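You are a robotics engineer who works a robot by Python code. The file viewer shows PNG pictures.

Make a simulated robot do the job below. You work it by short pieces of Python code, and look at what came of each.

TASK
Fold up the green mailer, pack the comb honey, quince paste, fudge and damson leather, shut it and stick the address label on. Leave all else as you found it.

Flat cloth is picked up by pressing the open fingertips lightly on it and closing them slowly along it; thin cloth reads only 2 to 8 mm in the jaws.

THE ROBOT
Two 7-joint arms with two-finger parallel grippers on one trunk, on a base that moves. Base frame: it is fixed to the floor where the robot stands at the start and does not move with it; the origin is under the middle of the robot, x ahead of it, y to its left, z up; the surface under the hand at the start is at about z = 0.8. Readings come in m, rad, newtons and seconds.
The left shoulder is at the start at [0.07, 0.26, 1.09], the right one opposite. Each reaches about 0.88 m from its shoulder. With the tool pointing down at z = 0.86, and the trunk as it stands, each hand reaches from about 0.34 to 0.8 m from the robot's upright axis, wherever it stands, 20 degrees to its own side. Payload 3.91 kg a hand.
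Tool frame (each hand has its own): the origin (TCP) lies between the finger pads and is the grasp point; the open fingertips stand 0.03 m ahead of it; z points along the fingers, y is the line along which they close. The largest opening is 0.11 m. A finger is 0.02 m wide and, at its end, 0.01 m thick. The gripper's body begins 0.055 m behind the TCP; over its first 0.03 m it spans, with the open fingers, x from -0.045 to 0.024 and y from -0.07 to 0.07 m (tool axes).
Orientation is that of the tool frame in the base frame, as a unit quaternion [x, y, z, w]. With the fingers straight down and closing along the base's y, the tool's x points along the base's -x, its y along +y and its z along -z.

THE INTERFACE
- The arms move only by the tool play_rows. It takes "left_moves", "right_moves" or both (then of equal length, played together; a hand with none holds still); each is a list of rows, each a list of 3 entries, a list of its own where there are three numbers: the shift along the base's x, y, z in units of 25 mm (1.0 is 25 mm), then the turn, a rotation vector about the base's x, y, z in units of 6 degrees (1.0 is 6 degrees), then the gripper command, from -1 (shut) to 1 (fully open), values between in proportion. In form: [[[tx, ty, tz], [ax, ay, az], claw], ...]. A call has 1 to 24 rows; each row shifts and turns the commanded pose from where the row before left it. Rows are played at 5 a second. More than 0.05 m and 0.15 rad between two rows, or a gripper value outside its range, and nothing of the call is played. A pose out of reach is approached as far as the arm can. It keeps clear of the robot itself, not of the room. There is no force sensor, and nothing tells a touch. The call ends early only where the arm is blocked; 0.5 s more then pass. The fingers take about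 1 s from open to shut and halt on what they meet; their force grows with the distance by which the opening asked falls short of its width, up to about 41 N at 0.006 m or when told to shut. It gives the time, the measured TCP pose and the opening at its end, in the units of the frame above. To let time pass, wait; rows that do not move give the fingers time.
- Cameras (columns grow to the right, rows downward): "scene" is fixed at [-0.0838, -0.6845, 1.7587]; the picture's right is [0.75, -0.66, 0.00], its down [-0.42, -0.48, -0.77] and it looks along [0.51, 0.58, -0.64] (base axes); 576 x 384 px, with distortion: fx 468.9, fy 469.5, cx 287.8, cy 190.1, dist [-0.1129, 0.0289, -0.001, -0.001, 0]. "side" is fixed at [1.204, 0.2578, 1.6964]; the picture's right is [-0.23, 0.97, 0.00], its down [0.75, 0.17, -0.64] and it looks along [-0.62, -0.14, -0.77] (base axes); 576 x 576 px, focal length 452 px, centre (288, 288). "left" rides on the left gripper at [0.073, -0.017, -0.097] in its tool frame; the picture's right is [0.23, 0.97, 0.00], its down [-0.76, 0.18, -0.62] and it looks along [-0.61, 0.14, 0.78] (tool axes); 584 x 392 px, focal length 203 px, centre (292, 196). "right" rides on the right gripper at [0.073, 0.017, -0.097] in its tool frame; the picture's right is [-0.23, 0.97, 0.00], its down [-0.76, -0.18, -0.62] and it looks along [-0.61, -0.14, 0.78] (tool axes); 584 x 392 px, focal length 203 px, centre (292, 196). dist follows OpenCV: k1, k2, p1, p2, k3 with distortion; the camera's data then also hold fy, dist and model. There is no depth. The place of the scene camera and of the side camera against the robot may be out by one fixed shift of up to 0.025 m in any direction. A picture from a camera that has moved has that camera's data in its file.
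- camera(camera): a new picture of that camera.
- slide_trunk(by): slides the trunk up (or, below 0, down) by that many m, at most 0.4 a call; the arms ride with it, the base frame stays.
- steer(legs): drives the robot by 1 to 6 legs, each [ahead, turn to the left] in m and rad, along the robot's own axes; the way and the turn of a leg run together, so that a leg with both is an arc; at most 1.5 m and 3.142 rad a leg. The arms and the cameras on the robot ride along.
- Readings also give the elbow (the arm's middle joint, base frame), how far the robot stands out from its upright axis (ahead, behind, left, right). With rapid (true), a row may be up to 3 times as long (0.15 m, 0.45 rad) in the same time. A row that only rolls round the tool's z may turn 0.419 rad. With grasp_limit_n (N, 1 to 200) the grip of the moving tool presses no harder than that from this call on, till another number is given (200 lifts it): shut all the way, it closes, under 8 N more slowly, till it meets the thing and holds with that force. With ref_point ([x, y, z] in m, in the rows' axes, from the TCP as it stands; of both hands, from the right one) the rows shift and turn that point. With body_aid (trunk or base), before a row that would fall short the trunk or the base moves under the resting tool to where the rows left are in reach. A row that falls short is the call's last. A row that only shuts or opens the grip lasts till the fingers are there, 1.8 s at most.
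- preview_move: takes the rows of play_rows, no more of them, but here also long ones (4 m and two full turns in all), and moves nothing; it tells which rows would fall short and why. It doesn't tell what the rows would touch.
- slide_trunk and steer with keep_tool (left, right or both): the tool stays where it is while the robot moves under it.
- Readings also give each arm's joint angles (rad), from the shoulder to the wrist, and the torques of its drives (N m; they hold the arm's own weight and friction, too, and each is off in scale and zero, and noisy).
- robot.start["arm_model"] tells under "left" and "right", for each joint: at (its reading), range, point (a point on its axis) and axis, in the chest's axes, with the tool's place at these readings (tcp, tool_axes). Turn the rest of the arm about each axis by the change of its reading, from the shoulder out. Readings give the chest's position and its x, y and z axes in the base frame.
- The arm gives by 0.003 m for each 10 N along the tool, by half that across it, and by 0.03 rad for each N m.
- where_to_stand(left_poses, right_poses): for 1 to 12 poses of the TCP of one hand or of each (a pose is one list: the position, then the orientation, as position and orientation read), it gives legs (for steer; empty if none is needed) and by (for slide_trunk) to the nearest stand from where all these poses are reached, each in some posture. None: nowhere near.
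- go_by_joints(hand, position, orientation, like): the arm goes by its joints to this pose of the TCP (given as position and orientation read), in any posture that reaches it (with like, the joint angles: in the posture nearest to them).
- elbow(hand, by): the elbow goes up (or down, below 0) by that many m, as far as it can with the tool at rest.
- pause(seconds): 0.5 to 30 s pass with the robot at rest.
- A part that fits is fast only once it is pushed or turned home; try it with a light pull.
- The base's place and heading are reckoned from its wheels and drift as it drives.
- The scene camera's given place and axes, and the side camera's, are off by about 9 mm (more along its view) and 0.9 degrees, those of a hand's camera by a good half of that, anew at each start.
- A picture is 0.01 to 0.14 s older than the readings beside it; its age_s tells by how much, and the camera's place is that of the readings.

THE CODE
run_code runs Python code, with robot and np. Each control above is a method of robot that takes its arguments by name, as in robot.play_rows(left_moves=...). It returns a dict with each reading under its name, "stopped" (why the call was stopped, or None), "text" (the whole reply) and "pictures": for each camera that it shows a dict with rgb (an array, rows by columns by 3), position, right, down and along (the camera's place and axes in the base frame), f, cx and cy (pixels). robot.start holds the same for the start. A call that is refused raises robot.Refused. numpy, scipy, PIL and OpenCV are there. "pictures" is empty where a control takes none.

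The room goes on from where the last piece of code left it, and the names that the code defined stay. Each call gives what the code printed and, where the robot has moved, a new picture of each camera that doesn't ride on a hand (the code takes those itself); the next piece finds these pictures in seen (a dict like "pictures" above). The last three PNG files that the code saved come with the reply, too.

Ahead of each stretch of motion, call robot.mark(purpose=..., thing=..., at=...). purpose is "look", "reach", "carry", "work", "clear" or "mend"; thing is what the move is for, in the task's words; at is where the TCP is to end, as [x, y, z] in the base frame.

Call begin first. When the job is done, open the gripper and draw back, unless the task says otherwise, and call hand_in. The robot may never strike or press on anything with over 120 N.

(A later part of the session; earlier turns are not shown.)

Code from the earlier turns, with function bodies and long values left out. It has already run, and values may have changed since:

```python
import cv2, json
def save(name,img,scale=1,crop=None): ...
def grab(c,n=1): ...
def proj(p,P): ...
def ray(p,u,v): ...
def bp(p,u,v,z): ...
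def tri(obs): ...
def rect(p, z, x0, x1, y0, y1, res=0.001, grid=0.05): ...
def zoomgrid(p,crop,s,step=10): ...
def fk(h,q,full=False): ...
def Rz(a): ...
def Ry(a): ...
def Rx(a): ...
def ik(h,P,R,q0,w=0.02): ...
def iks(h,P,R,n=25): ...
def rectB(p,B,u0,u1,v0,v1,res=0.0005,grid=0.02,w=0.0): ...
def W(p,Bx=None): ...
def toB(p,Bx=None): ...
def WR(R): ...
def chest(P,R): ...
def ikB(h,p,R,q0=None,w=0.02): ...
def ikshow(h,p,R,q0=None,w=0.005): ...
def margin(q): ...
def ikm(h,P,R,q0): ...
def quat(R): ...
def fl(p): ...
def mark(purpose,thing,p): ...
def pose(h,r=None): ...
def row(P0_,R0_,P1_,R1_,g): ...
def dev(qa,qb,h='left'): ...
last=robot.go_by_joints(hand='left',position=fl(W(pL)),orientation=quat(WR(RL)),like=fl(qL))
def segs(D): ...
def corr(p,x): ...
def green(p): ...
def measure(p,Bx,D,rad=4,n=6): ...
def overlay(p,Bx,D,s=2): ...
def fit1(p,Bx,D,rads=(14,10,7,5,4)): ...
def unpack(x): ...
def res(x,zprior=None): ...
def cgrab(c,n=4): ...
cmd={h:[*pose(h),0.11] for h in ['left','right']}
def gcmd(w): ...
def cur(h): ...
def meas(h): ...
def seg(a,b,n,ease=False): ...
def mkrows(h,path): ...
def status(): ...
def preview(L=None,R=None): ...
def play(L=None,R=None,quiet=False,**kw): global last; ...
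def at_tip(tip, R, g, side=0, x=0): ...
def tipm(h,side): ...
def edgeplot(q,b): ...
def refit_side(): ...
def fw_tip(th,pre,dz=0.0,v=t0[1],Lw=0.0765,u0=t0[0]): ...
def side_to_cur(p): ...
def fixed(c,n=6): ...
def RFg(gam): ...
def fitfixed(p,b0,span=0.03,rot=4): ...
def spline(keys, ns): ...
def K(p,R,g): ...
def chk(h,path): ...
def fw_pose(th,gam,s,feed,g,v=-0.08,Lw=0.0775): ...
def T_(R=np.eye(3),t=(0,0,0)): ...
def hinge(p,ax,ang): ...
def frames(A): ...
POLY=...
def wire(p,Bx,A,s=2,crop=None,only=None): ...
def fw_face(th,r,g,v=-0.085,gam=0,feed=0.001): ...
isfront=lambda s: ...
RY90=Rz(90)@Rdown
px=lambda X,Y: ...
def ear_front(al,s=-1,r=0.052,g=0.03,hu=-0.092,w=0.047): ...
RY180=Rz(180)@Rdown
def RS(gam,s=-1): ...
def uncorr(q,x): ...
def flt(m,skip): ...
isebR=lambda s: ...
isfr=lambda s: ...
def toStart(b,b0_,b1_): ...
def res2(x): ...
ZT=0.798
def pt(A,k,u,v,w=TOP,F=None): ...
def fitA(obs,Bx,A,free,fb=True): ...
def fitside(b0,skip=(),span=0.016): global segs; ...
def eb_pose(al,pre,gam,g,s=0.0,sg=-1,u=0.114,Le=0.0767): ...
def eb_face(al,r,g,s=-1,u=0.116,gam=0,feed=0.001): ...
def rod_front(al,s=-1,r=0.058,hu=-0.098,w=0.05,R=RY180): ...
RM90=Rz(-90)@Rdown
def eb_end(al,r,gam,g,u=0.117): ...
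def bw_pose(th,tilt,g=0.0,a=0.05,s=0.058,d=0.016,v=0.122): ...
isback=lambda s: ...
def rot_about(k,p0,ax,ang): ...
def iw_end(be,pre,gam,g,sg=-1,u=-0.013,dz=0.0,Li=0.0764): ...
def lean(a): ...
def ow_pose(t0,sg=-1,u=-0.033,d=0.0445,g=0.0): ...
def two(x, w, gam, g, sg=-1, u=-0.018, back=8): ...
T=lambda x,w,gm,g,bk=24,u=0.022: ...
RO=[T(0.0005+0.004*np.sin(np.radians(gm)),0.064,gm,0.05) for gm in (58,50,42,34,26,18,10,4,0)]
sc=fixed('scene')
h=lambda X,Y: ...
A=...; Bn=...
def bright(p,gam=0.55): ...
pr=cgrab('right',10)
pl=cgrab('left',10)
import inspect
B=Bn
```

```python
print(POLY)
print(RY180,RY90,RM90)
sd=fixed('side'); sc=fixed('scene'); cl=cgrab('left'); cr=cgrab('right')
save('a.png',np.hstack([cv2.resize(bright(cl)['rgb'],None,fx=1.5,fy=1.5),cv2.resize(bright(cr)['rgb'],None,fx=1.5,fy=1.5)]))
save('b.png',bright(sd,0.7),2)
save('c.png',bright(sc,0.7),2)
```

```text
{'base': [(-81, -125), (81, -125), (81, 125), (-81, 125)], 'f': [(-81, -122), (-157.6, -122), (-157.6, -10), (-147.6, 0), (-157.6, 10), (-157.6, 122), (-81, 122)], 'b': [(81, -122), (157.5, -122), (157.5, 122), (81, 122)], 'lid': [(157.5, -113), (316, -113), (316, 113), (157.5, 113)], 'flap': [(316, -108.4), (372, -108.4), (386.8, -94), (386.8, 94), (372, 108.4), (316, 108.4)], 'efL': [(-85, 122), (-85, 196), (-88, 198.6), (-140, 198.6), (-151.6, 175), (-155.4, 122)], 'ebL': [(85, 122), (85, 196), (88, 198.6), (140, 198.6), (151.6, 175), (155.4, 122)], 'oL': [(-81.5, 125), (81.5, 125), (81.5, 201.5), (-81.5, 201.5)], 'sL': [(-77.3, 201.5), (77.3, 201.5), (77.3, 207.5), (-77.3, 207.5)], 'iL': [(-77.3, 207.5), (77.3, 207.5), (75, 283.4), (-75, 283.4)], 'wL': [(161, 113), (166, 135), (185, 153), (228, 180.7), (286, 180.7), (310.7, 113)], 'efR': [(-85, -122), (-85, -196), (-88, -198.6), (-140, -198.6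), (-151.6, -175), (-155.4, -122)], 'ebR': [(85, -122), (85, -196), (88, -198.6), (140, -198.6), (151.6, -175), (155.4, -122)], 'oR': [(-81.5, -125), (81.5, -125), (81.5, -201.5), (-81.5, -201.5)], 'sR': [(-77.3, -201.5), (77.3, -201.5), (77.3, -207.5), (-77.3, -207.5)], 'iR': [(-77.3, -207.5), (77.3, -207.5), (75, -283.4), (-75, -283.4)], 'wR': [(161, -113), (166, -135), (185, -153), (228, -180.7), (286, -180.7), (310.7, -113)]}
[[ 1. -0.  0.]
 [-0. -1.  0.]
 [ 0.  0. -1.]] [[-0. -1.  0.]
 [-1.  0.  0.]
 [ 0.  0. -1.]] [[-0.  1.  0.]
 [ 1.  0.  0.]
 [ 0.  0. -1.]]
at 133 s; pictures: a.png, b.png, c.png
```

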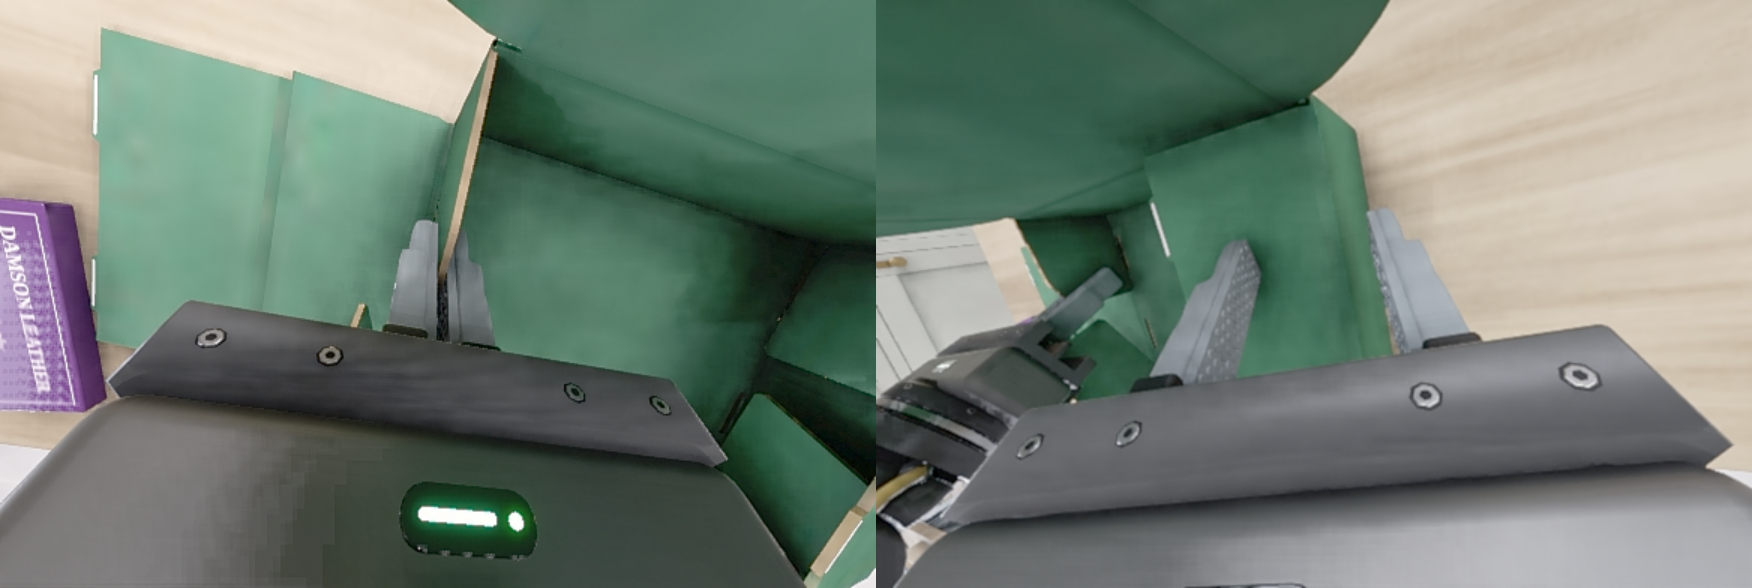

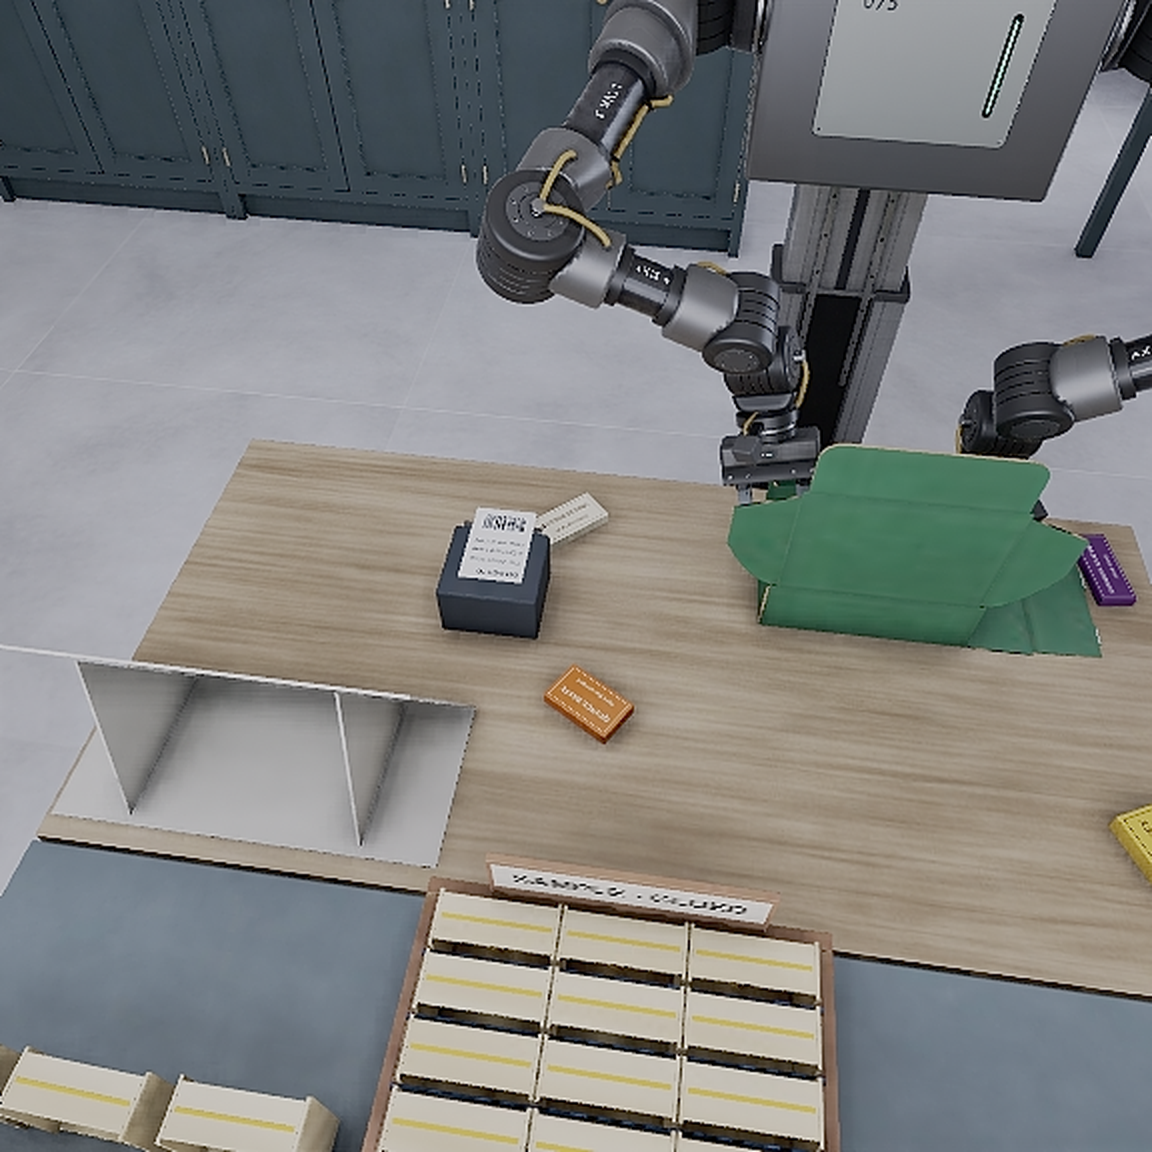

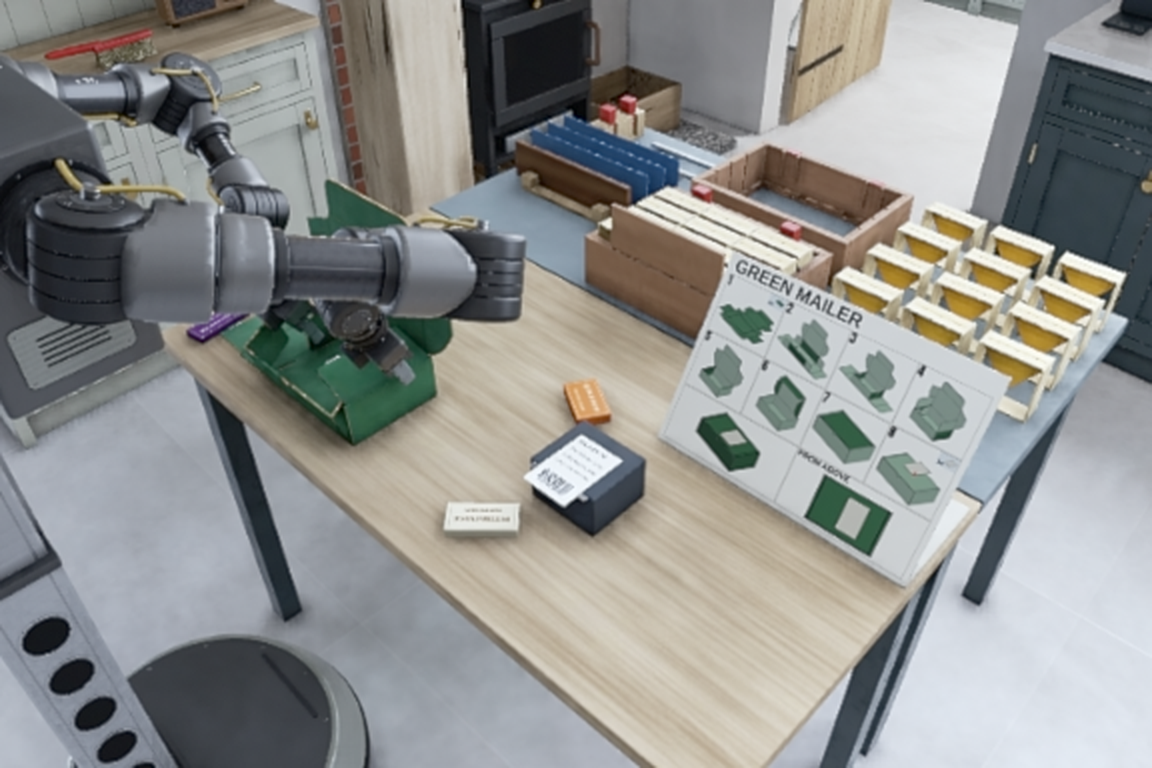

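```python
def toolpts(h,pts):
    P,R=pose(h); return P+np.array(pts)@R.T
def drawpts(im,p,X,crop,s,col=(255,255,0),closed=True):
    uv=(proj(p,X)-np.array(crop[:2]))*s
    cv2.polylines(im,[uv.astype(np.int32)],closed,col,1,cv2.LINE_AA); return im
cr=cgrab('right',8); sc=fixed('scene',8)
A.update(f=69,efR=110,oR=88,sR=38,iR=38)
crop=(0,130,200,330); s=5
im=zoomgrid(bright(cr,0.5),crop,s)
body=toolpts('left',[(-0.045,-0.07,-0.055),(-0.045,0.07,-0.055),(0.024,0.07,-0.055),(0.024,-0.07,-0.055)])
save('a.png',drawpts(im,cr,body,crop,s))
crop=(100,130,230,230); s=8
im=zoomgrid(bright(sc,0.5),crop,s)
save('b.png',drawpts(im,sc,body,crop,s))
save('c.png',wire(bright(cr),B,A,2))
print(np.round(toB(body)*1e3,1))
print('right tips',tipm('right',1),tipm('right',-1)); print('left tips',tipm('left',1),tipm('left',-1))
print(meas('left')[1],meas('right')[1])
```

```text
[[-58.9 184.9  84.9]
 [-53.1  45.   84.5]
 [  9.2  47.5 114. ]
 [  3.4 187.4 114.5]]
right tips [ 0.0196 -0.1406  0.0826] [ 0.0192 -0.0899  0.0962]
left tips [0.0219 0.1174 0.0254] [0.0218 0.1193 0.0254]
[[ 0.9027  0.0416  0.4282]
 [ 0.0362 -0.9991  0.0208]
 [ 0.4287 -0.0033 -0.9035]] [[ 0.9031  0.0064  0.4294]
 [-0.1059 -0.9657  0.237 ]
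 [ 0.4162 -0.2595 -0.8714]]
at 133 s; pictures: a.png, b.png, c.png
```

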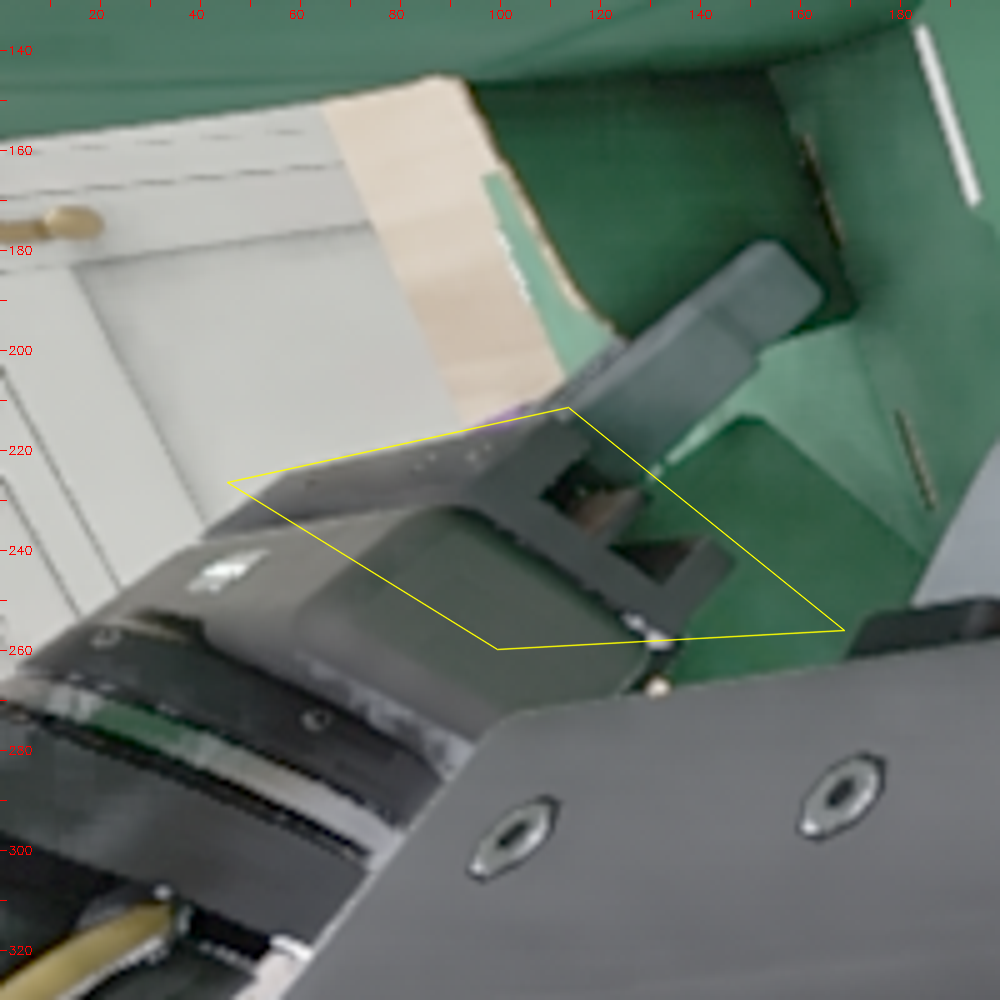

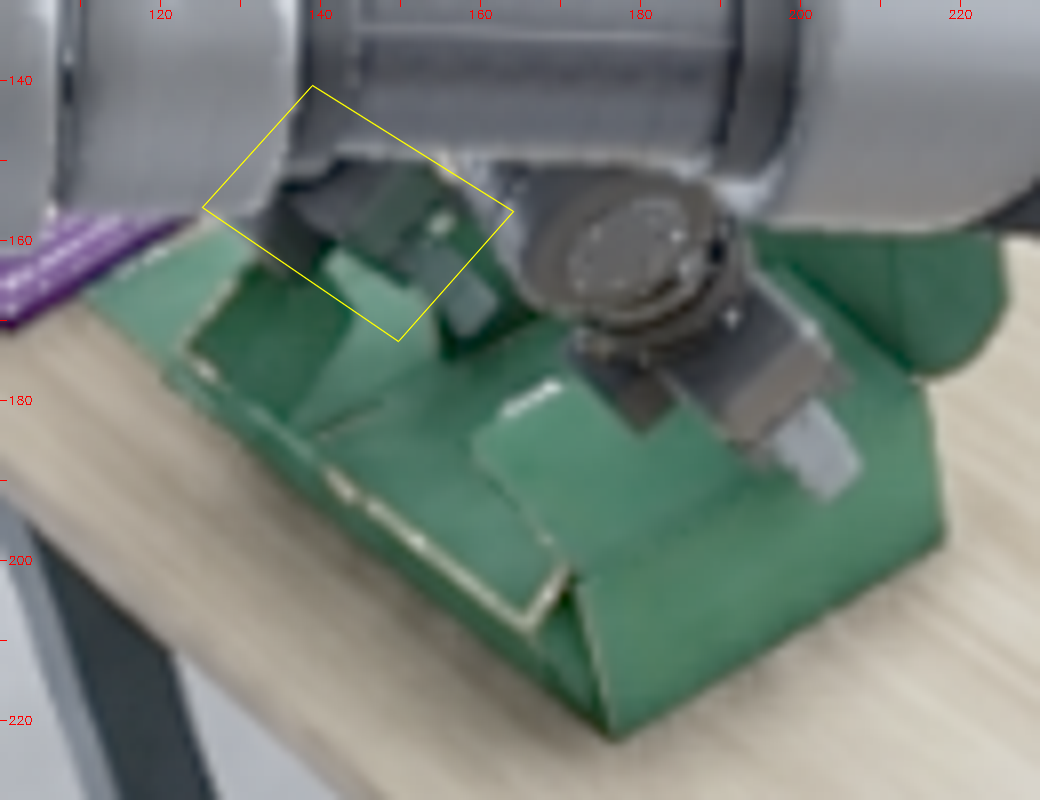

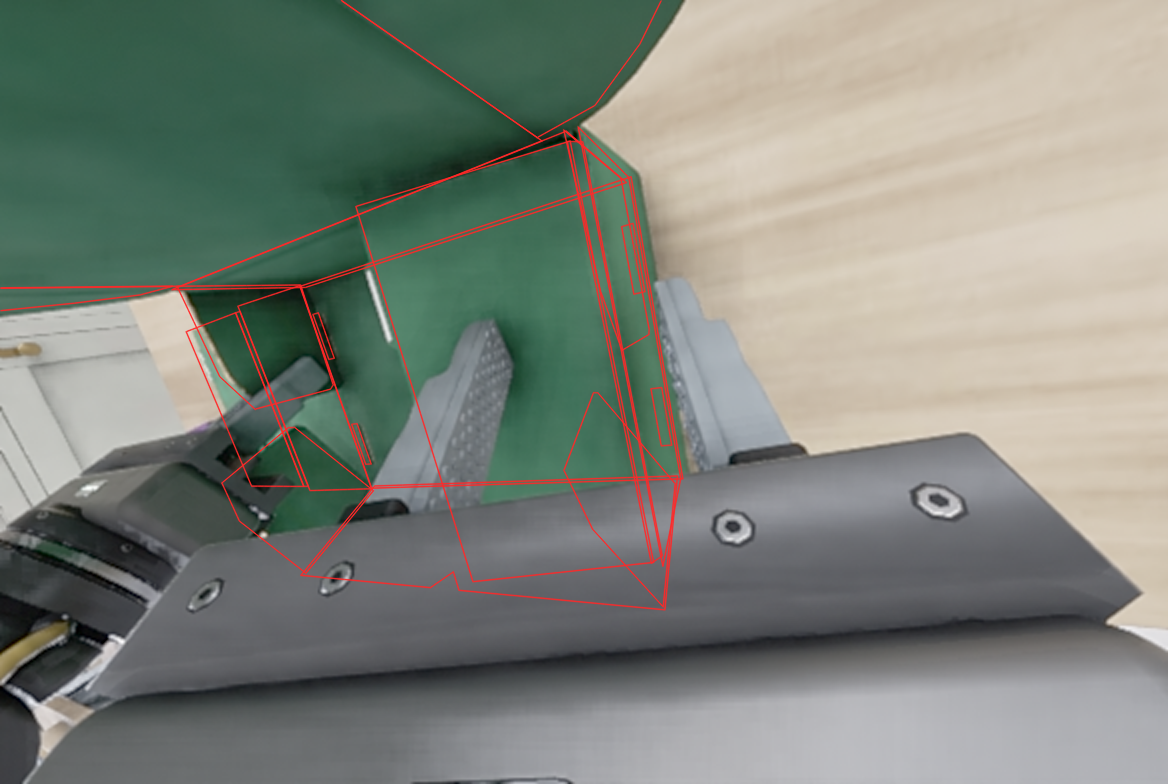

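```python
P,R=pose('left')
def bpt(p,u,v,ax,val,h='left'):
    P,R=pose(h); o=R.T@(p['position']-P); d=R.T@ray(p,u,v); return o+d*(val-o[ax])/d[ax]
pts={'railA':(112,212),'railB':(147,243),'railB2':(141,237),'baseA':(92,230),'baseB':(136,257),'ch1':(108,229),'ch2':(121,239),'ch3':(133,247),'bodyB':(130,262),'bodyB2':(126,268),'tipA':(153,178),'tipB':(165,189)}
for y0 in (0.03,0.045,0.06,0.07):
    print(y0,{k:np.round(bpt(cr,*v,1,y0)[[0,2]]*1e3).tolist() for k,v in pts.items()})
print({k:np.round(bpt(cr,*pts[k],1,0.008)[[0,2]]*1e3).tolist() for k in ('tipA','tipB')})
# own camera: the rail's far corners
cl=cgrab('left',4)
for q in ((125,201),(447,253),(73,255),(484,306)):
    print(q,[np.round(bpt(cl,*q,0,x0)*1e3).tolist() for x0 in (0.02,0.024)])
sd=fixed('side',8)
save('a.png',zoomgrid(bright(sd,0.5),(330,150,450,270),8))
save('b.png',zoomgrid(bright(cr,0.4),(80,190,180,290),10))
```

```text
0.03 {'railA': [15.0, -40.0], 'railB': [-35.0, -42.0], 'railB2': [-25.0, -41.0], 'baseA': [14.0, -63.0], 'baseB': [-36.0, -60.0], 'ch1': [5.0, -55.0], 'ch2': [-11.0, -55.0], 'ch3': [-26.0, -54.0], 'bodyB': [-35.0, -67.0], 'bodyB2': [-36.0, -74.0], 'tipA': [14.0, 21.0], 'tipB': [-5.0, 22.0]}
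0.045 {'railA': [19.0, -46.0], 'railB': [-28.0, -48.0], 'railB2': [-19.0, -47.0], 'baseA': [18.0, -68.0], 'baseB': [-29.0, -65.0], 'ch1': [9.0, -60.0], 'ch2': [-6.0, -60.0], 'ch3': [-20.0, -60.0], 'bodyB': [-28.0, -72.0], 'bodyB2': [-29.0, -78.0], 'tipA': [18.0, 11.0], 'tipB': [-0.0, 13.0]}
0.06 {'railA': [22.0, -52.0], 'railB': [-22.0, -54.0], 'railB2': [-13.0, -53.0], 'baseA': [21.0, -73.0], 'baseB': [-23.0, -70.0], 'ch1': [14.0, -65.0], 'ch2': [-1.0, -65.0], 'ch3': [-14.0, -65.0], 'bodyB': [-22.0, -77.0], 'bodyB2': [-22.0, -82.0], 'tipA': [22.0, 1.0], 'tipB': [5.0, 3.0]}
0.07 {'railA': [25.0, -56.0], 'railB': [-17.0, -58.0], 'railB2': [-9.0, -57.0], 'baseA': [24.0, -76.0], 'baseB': [-18.0, -74.0], 'ch1': [16.0, -69.0], 'ch2': [3.0, -69.0], 'ch3': [-10.0, -68.0], 'bodyB': [-17.0, -80.0], 'bodyB2': [-18.0, -85.0], 'tipA': [24.0, -5.0], 'tipB': [8.0, -4.0]}
{'tipA': [9.0, 35.0], 'tipB': [-12.0, 37.0]}
(125, 201) [[20.0, -56.0, -52.0], [24.0, -53.0, -56.0]]
(447, 253) [[20.0, 60.0, -51.0], [24.0, 54.0, -55.0]]
(73, 255) [[20.0, -56.0, -71.0], [24.0, -53.0, -74.0]]
(484, 306) [[20.0, 60.0, -71.0], [24.0, 54.0, -73.0]]
at 133 s; pictures: a.png, b.png
```

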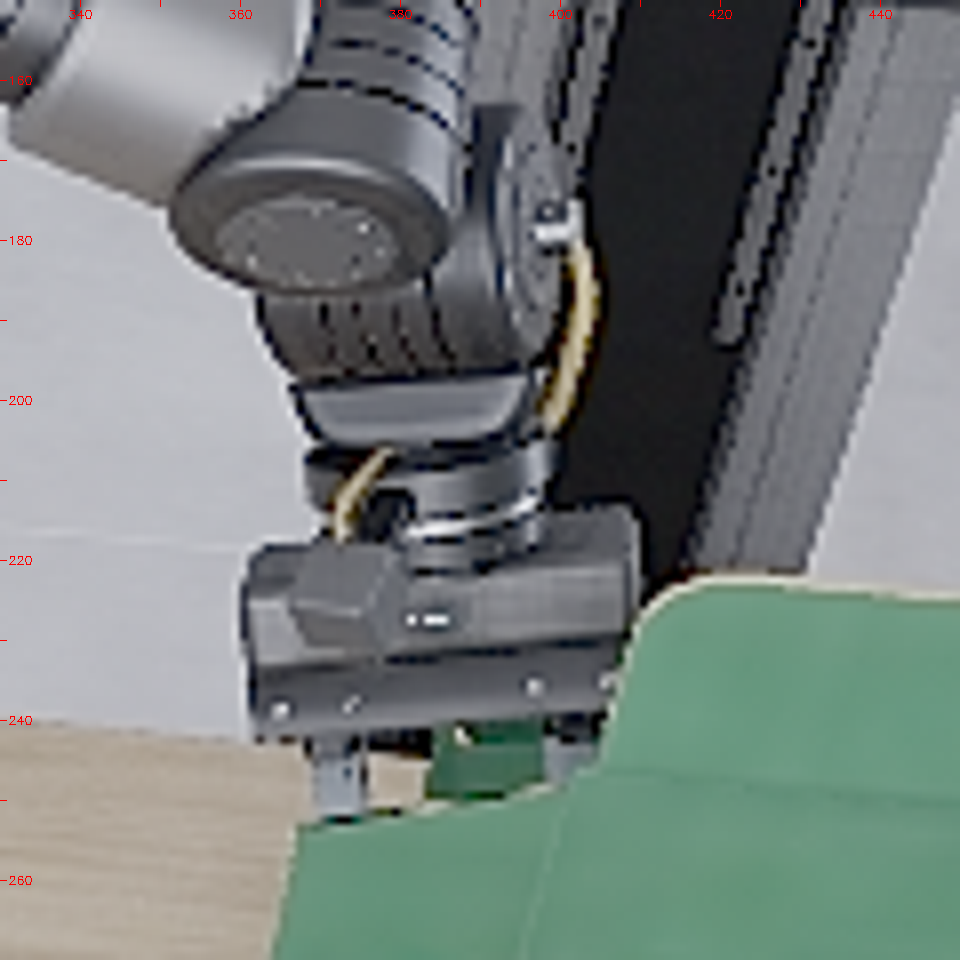

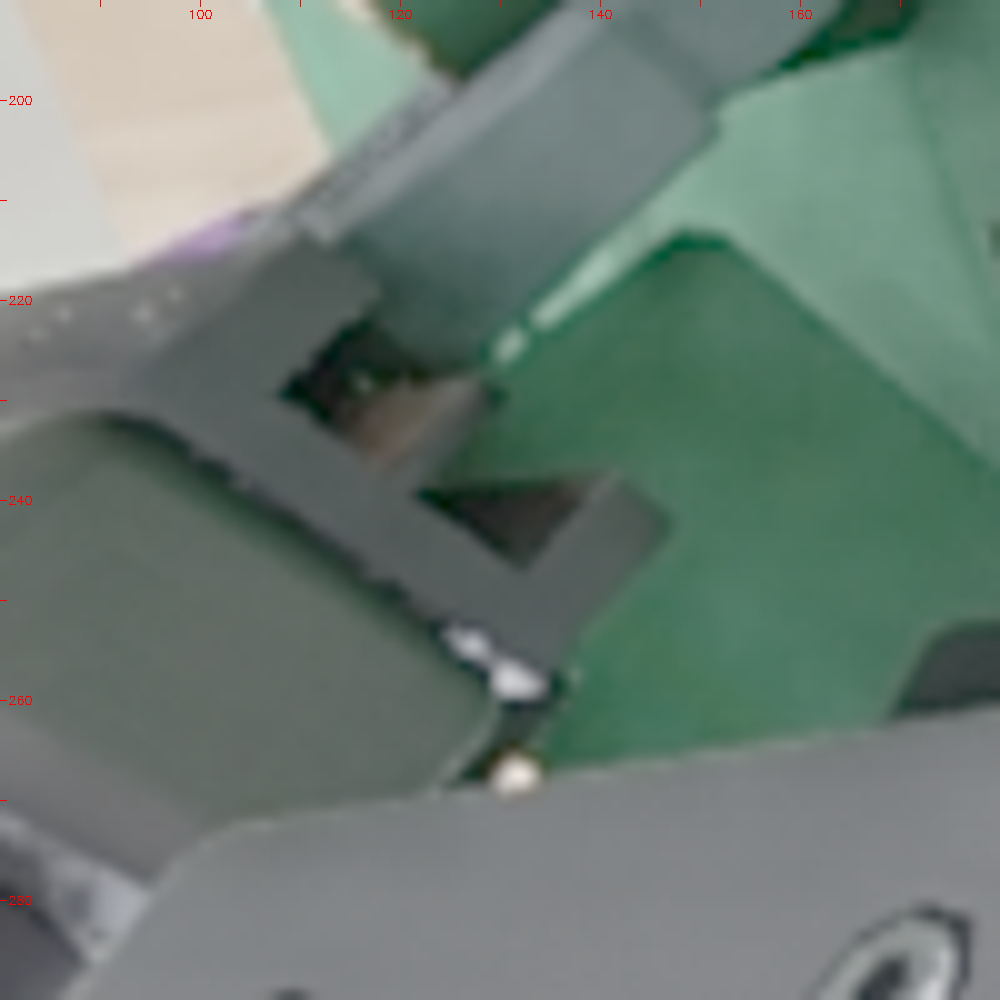

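```python
RT=lambda bk,gam=0,sg=-1:Rx(-sg*gam)@Ry(-bk)@RY180
k0=cur('right')
print(np.round(RT(25),3))
k1=at_tip([0.005,-0.128,0.150],RT(25,8),0.05)
k2=at_tip([-0.045,-0.140,0.160],RT(25,2),0.045)
k3=at_tip([-0.066,-0.143,0.125],RT(25,0),0.04)
pa=spline([k0,k1,k2,k3],[4,2,2])
print(chk('right',pa))
if preview(R=pa):
    mark('mend','front wall of the green mailer',k3[0])
    play(R=pa)
cr=cgrab('right',4); cl=cgrab('left',4); sc=fixed('scene')
A.update(f=72,efR=72,oR=35,sR=28,iR=28,ebR=83)
save('a.png',wire(bright(cr),B,A,2)); save('b.png',wire(bright(cl),B,A,2)); save('c.png',zoomgrid(bright(sc,0.5),(100,110,250,240),7))
```

```text
[[ 0.906 -0.     0.423]
 [-0.    -1.     0.   ]
 [ 0.423 -0.    -0.906]]
(np.float64(0.02751478170943308), np.float64(3.000000000000001))
preview: every row is in reach
left pos [  7.  116.7  55. ] err [-1.1 -1.   0.7] rot err [-0.17  0.48 -0.74] g 2.1/0.0 [ 1.27  0.3  -2.13  1.84 -1.   -0.88 -0.02]
right pos [ -78.6 -141.8  151.1] err [ 0.9  1.2 -2.9] rot err [-0.44  0.15 -0.47] g 40.1/40.0 [ 1.59 -0.13 -2.37  2.27 -1.25 -0.78  0.85]
at 135 s; pictures: scene, side, a.png, b.png, c.png
```

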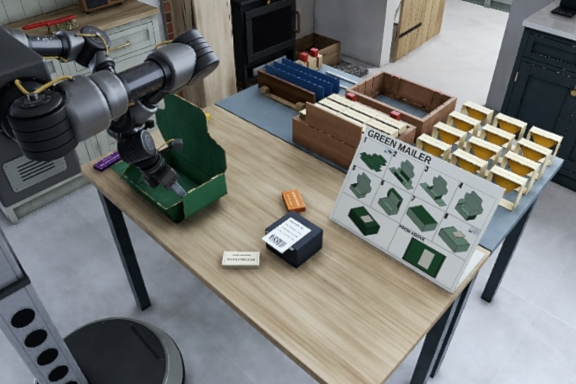

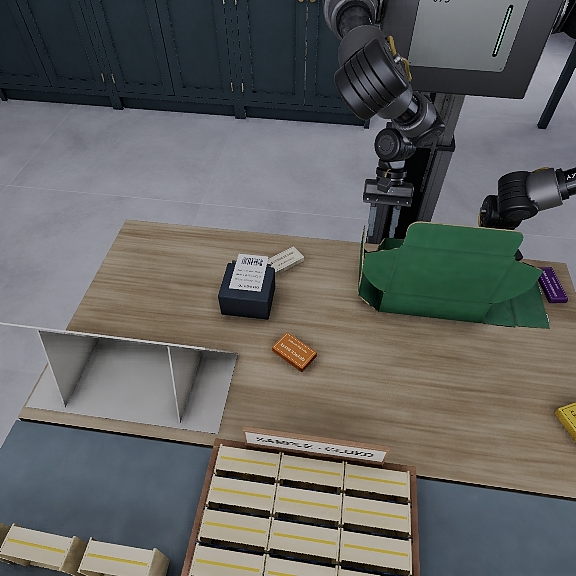

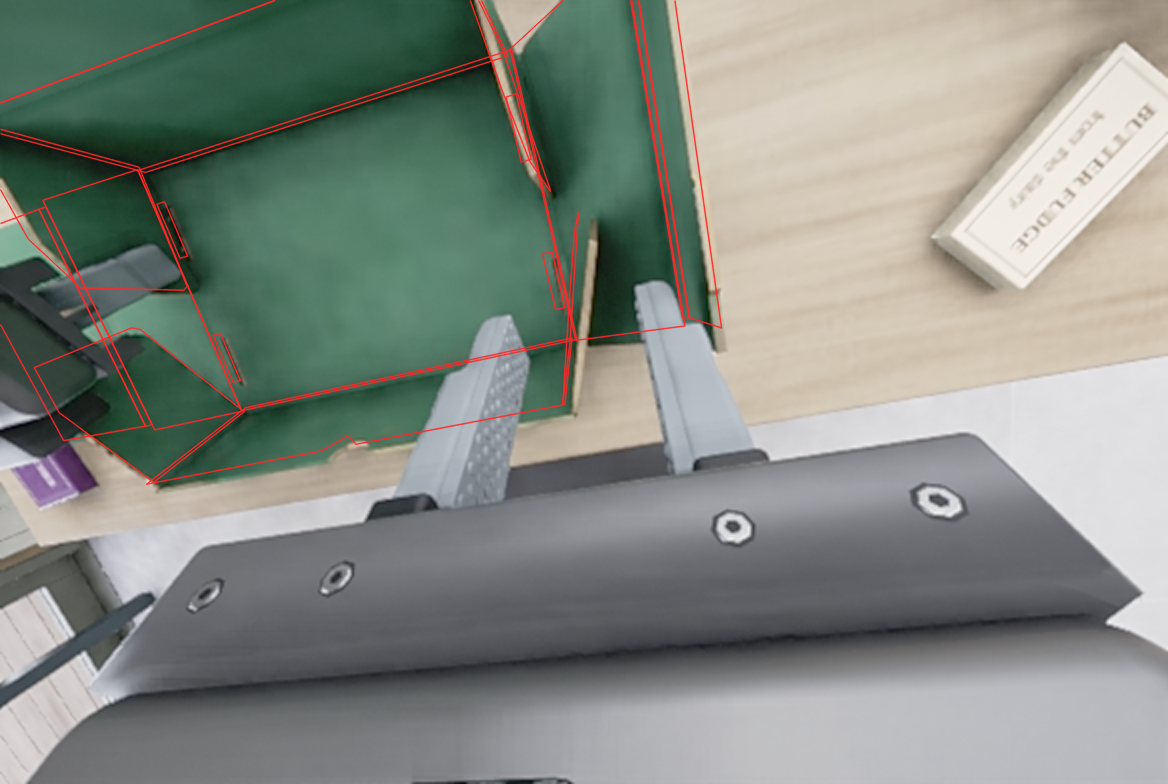

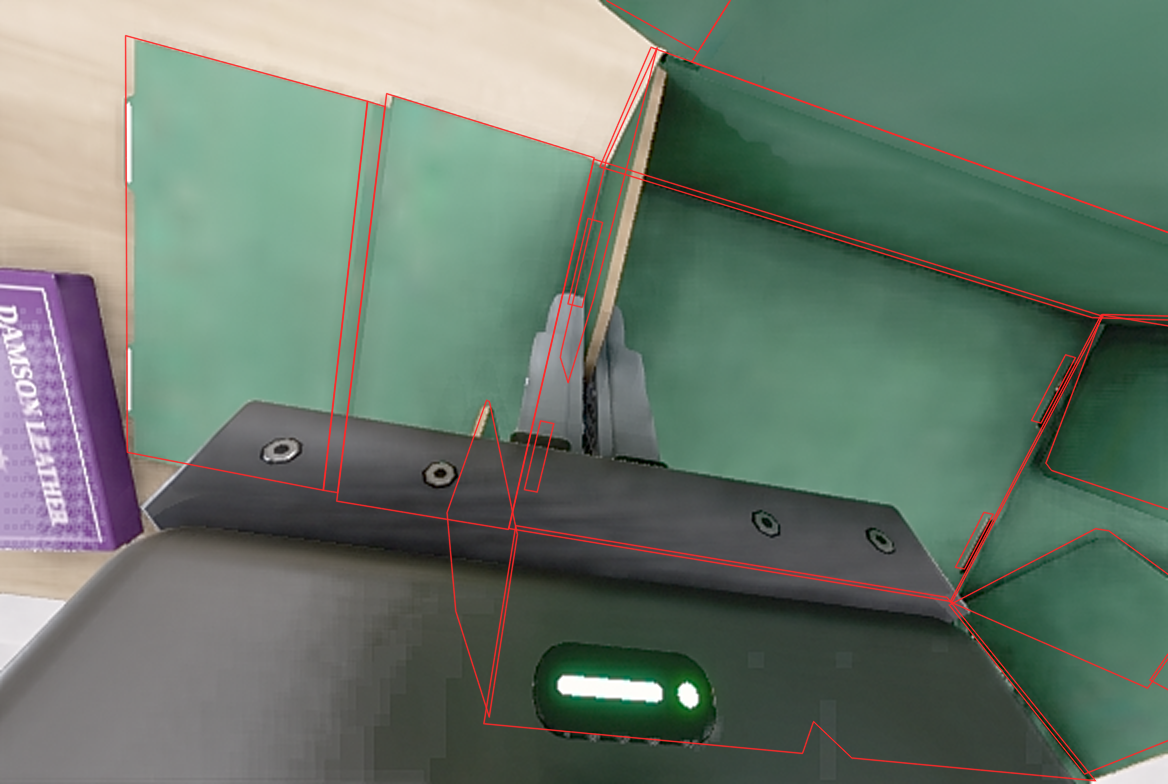

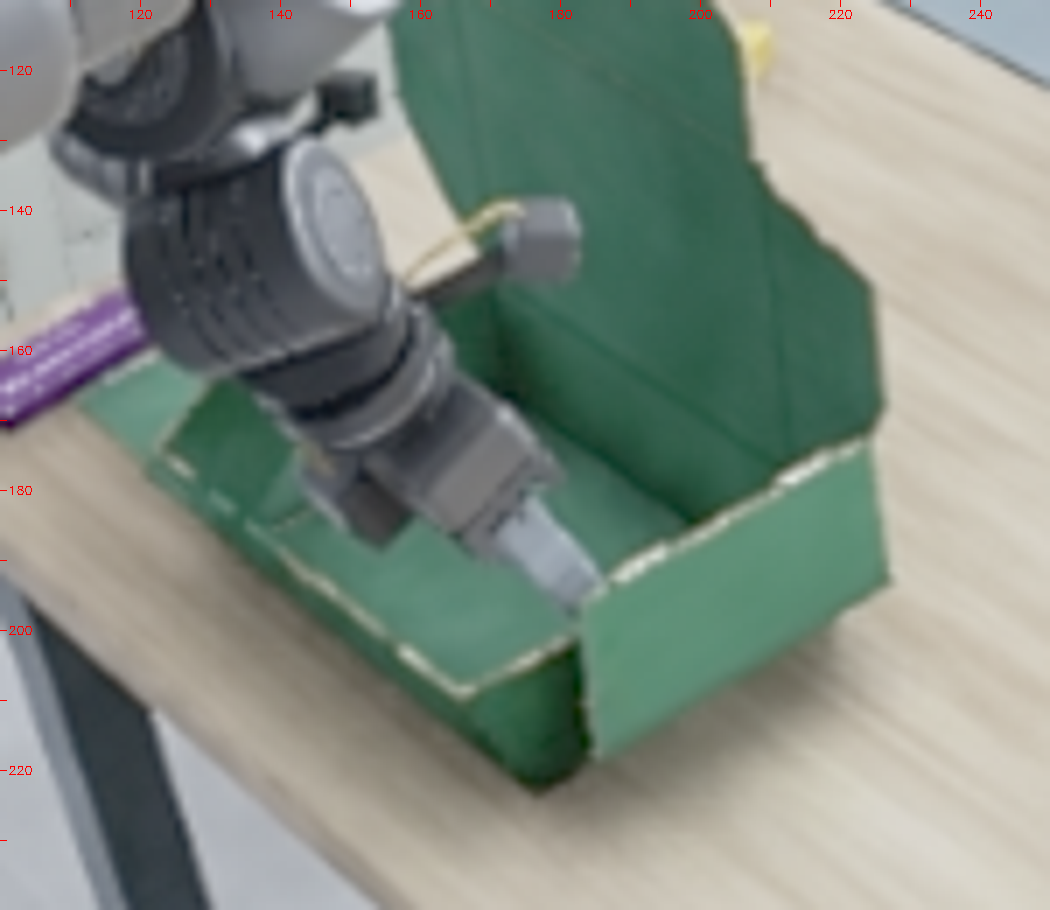

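```python
save('a.png',zoomgrid(bright(cr,0.6),(220,70,380,230),7))
save('b.png',zoomgrid(bright(cr,0.5),(0,100,140,260),7))
save('c.png',zoomgrid(bright(cl,0.5),(440,130,584,392),4))
```

```text
at 135 s; pictures: a.png, b.png, c.png
```

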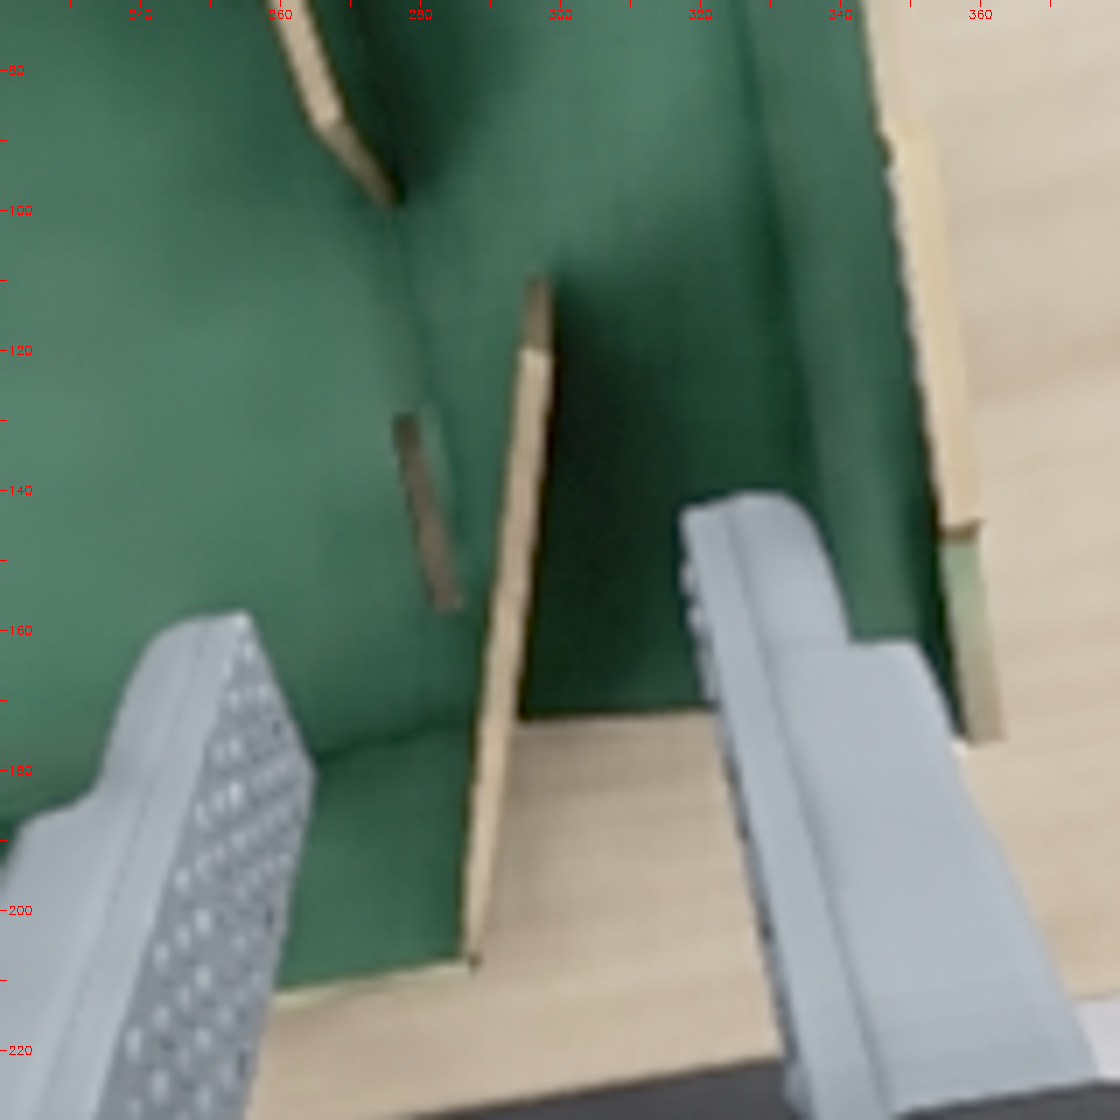

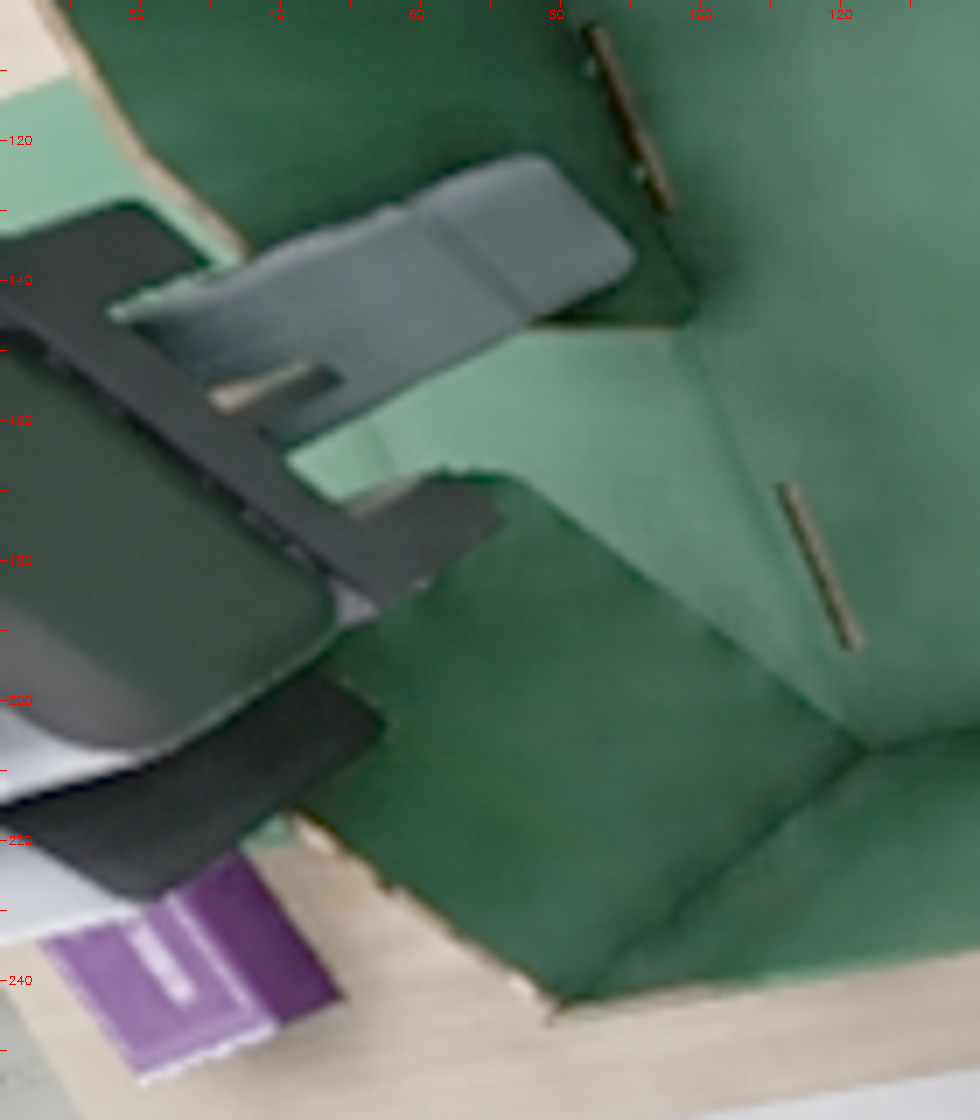

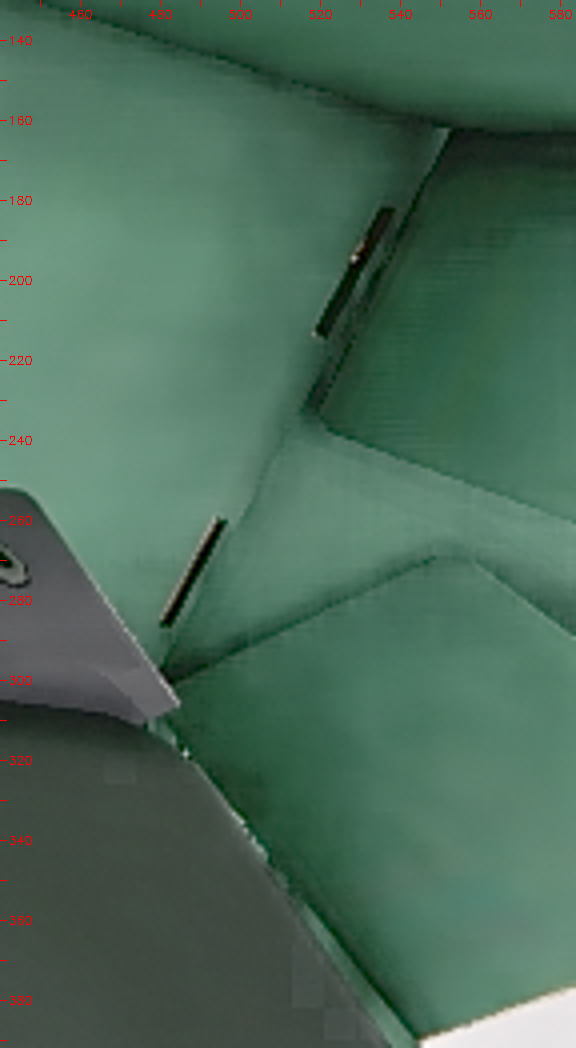

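```python
h=0.0015
obs=[(cr,'base',-26,-119,277.5,129.5,0.002),(cr,'base',-60,-119,284,157,0.002),(cr,'base',60,120,85,103.5,0.002),(cr,'base',26,120,95.5,129.5,0.002),(cr,'base',-26,120,112.5,169,0.002),(cr,'base',-60,120,122,192.5,0.002),
(cr,'f',-157.6,-122,287.5,207,h),(cr,'f',-157.6,122,79,244.5,h),(cr,'efR',-151.6,-175,296.5,120,h),(cr,'efR',-140,-198.6,297,110,h),(cr,'ebR',151.6,-175,267,88,h),(cr,'ebR',140,-198.6,277,99,h),(cr,'iR',-75,-283.4,361,175.5,h),(cr,'efL',-86,197.5,70,166.5,0.003)]
Br,Ar=fitA(obs,B,A,['f','efR','ebR','b','iR','efL'])
obl=[(cl,'base',60,-120,537,182,0.002),(cl,'base',26,-120,519.5,214,0.002),(cl,'base',-26,-120,495.5,260,0.002),(cl,'base',-60,-120,481,286.5,0.002),(cl,'efR',-86,-197.5,553,268,0.003),(cl,'iL',75,283.4,67.5,20,0.003),(cl,'oL',81.5,201.5,194,48,0.003)]
Bl,Al=fitA(obl,B,Ar,['efR'])
for q in ((55,204),(46,195),(21,229),(0,215)): print(q,[np.round(bpt(cr,*q,1,y0)*1e3).tolist() for y0 in (0.01,0.02,0.03)])
for q in ((72,174),(19,128.5)): print(q,[np.round(bpt(cr,*q,1,y0)*1e3).tolist() for y0 in (0.054,)])
```

```text
[0.3801 0.4364 0.798  5.7788] {'f': 79.7, 'efR': 70.2, 'ebR': 86.3, 'b': 106.4, 'iR': 34.3, 'efL': 60.8} [  1.6  -1.1   1.3  -0.9   0.6   0.6   1.5   1.5   0.7   0.3   1.1   0.2  -0.5 -10.2  -5.2  -5.9  -2.7  18.2   0.5  -1.9   1.   -5.5   0.5   8.2  -1.1  -6.
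   4.5   3. ]
[0.3823 0.4399 0.798  5.4943] {'efR': 54.4} [-1.  -1.5 -0.5 -1.2 -0.3 -1.9 -0.1 -1.3 -3.2  1.3 -0.2  0.1  3.1  1.2]
(55, 204) [[-46.0, 10.0, -55.0], [-44.0, 20.0, -61.0], [-41.0, 30.0, -67.0]]
(46, 195) [[-36.0, 10.0, -53.0], [-33.0, 20.0, -59.0], [-31.0, 30.0, -66.0]]
(21, 229) [[-46.0, 10.0, -89.0], [-44.0, 20.0, -94.0], [-41.0, 30.0, -98.0]]
(0, 215) [[-29.0, 10.0, -88.0], [-27.0, 20.0, -93.0], [-25.0, 30.0, -98.0]]
(72, 174) [[-24.0, 54.0, -52.0]]
(19, 128.5) [[21.0, 54.0, -53.0]]
at 135 s; pictures: none, as the robot has not moved
```

```python
obs=obs[:8]+[(cr,'efR',-140,-198.6,296.5,120,h),(cr,'efR',-88,-198.6,297,110,h),(cr,'ebR',140,-198.6,267,88,h),(cr,'ebR',88,-198.6,277,99,h),(cr,'iR',-75,-283.4,361,175.5,h),(cr,'efL',-88,198.6,69,166.5,0.003)]
Br,Ar=fitA(obs,B,A,['f','efR','ebR','b','iR','oR','efL'])
Bl,Al=fitA(obl,B,Ar,['efR'])
for k,q in (('efR',(-137,-177)),('efR',(-151.6,-175)),('efR',(-140,-198.6)),('efR',(-88,-198.6))): print(k,q,np.round(toB(W(pt(Ar,k,*q,h),Br))*1e3,1))
print('left tips in Br',toB(W(tipm('left',1)),Br),toB(W(tipm('left',-1)),Br))
```

```text
[0.3803 0.4377 0.798  5.4204] {'f': 72.0, 'efR': 71.0, 'ebR': 87.1, 'b': 89.6, 'iR': 8.4, 'oR': 50.3, 'efL': 70.6} [ 0.5 -0.4  0.1 -0.2 -0.4 -0.   0.4  0.9 -0.5 -0.2 -0.2 -0.3  0.3 -0.2 -0.5  0.4  0.2  0.2 -0.2 -0.3  0.3 -0.3 -0.2  1.1 -0.   0.  -0.2 -0.2]
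[0.3818 0.4402 0.798  5.3803] {'efR': 69.3} [-1.4 -0.9 -1.  -0.6 -0.9 -1.4 -0.7 -0.8 -0.2  0.3 -0.4 -0.2  2.9  1.2]
efR (-137, -177) [ -53.  -144.2   70.8]
efR (-151.6, -175) [ -59.3 -143.5   84.1]
efR (-140, -198.6) [ -34.5 -151.3   80. ]
efR (-88, -198.6) [ -18.4 -151.3   30.5]
left tips in Br [0.0236 0.1206 0.026 ] [0.0235 0.1227 0.026 ]
at 135 s; pictures: none, as the robot has not moved
```

```python
B=[0.3806,0.4381,ZT,5.42]; A=Ar
k0=cur('right')
k1=at_tip([-0.042,-0.1405,0.061],RT(24),0.04)
k2=at_tip([-0.041,-0.122,0.061],RT(24),0.0)
pa=seg(k0,k1,4,True)+[at_tip([-0.0415,-0.136,0.061],RT(24),0.02),at_tip([-0.041,-0.127,0.061],RT(24),0.0),k2,k2]
rot=[rot_about(k2,(-0.081,0,0.0015),(0,1,0),a) for a in (3,8,13,16.5,18)]
print(chk('right',pa+rot))
if preview(R=pa+rot):
    mark('mend','front wall of the green mailer',rot[-1][0])
    play(R=pa+rot)
cr=cgrab('right',4); cl=cgrab('left',4); sc=fixed('scene')
A.update(f=90,efR=90)
save('a.png',wire(bright(cr),B,A,2)); save('b.png',wire(bright(cl),B,A,2)); save('c.png',zoomgrid(bright(sc,0.5),(100,110,250,240),7))
```

```text
(np.float64(0.02305457055339144), np.float64(5.000000000000002))
preview: every row is in reach
left pos [  9.7 121.   54.8] err [-1.2 -0.8  0.5] rot err [-0.18  0.37 -0.75] g 2.1/0.0 [ 1.28  0.3  -2.13  1.85 -1.01 -0.88 -0.01]
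right pos [ -28.  -122.4   74.8] err [-0.1 -0.4 -2.8] rot err [-0.24  0.73 -0.15] g 2.4/0.0 [ 1.4   0.15 -2.13  1.79 -1.04 -0.38  0.03]
at 138 s; pictures: scene, side, a.png, b.png, c.png
```

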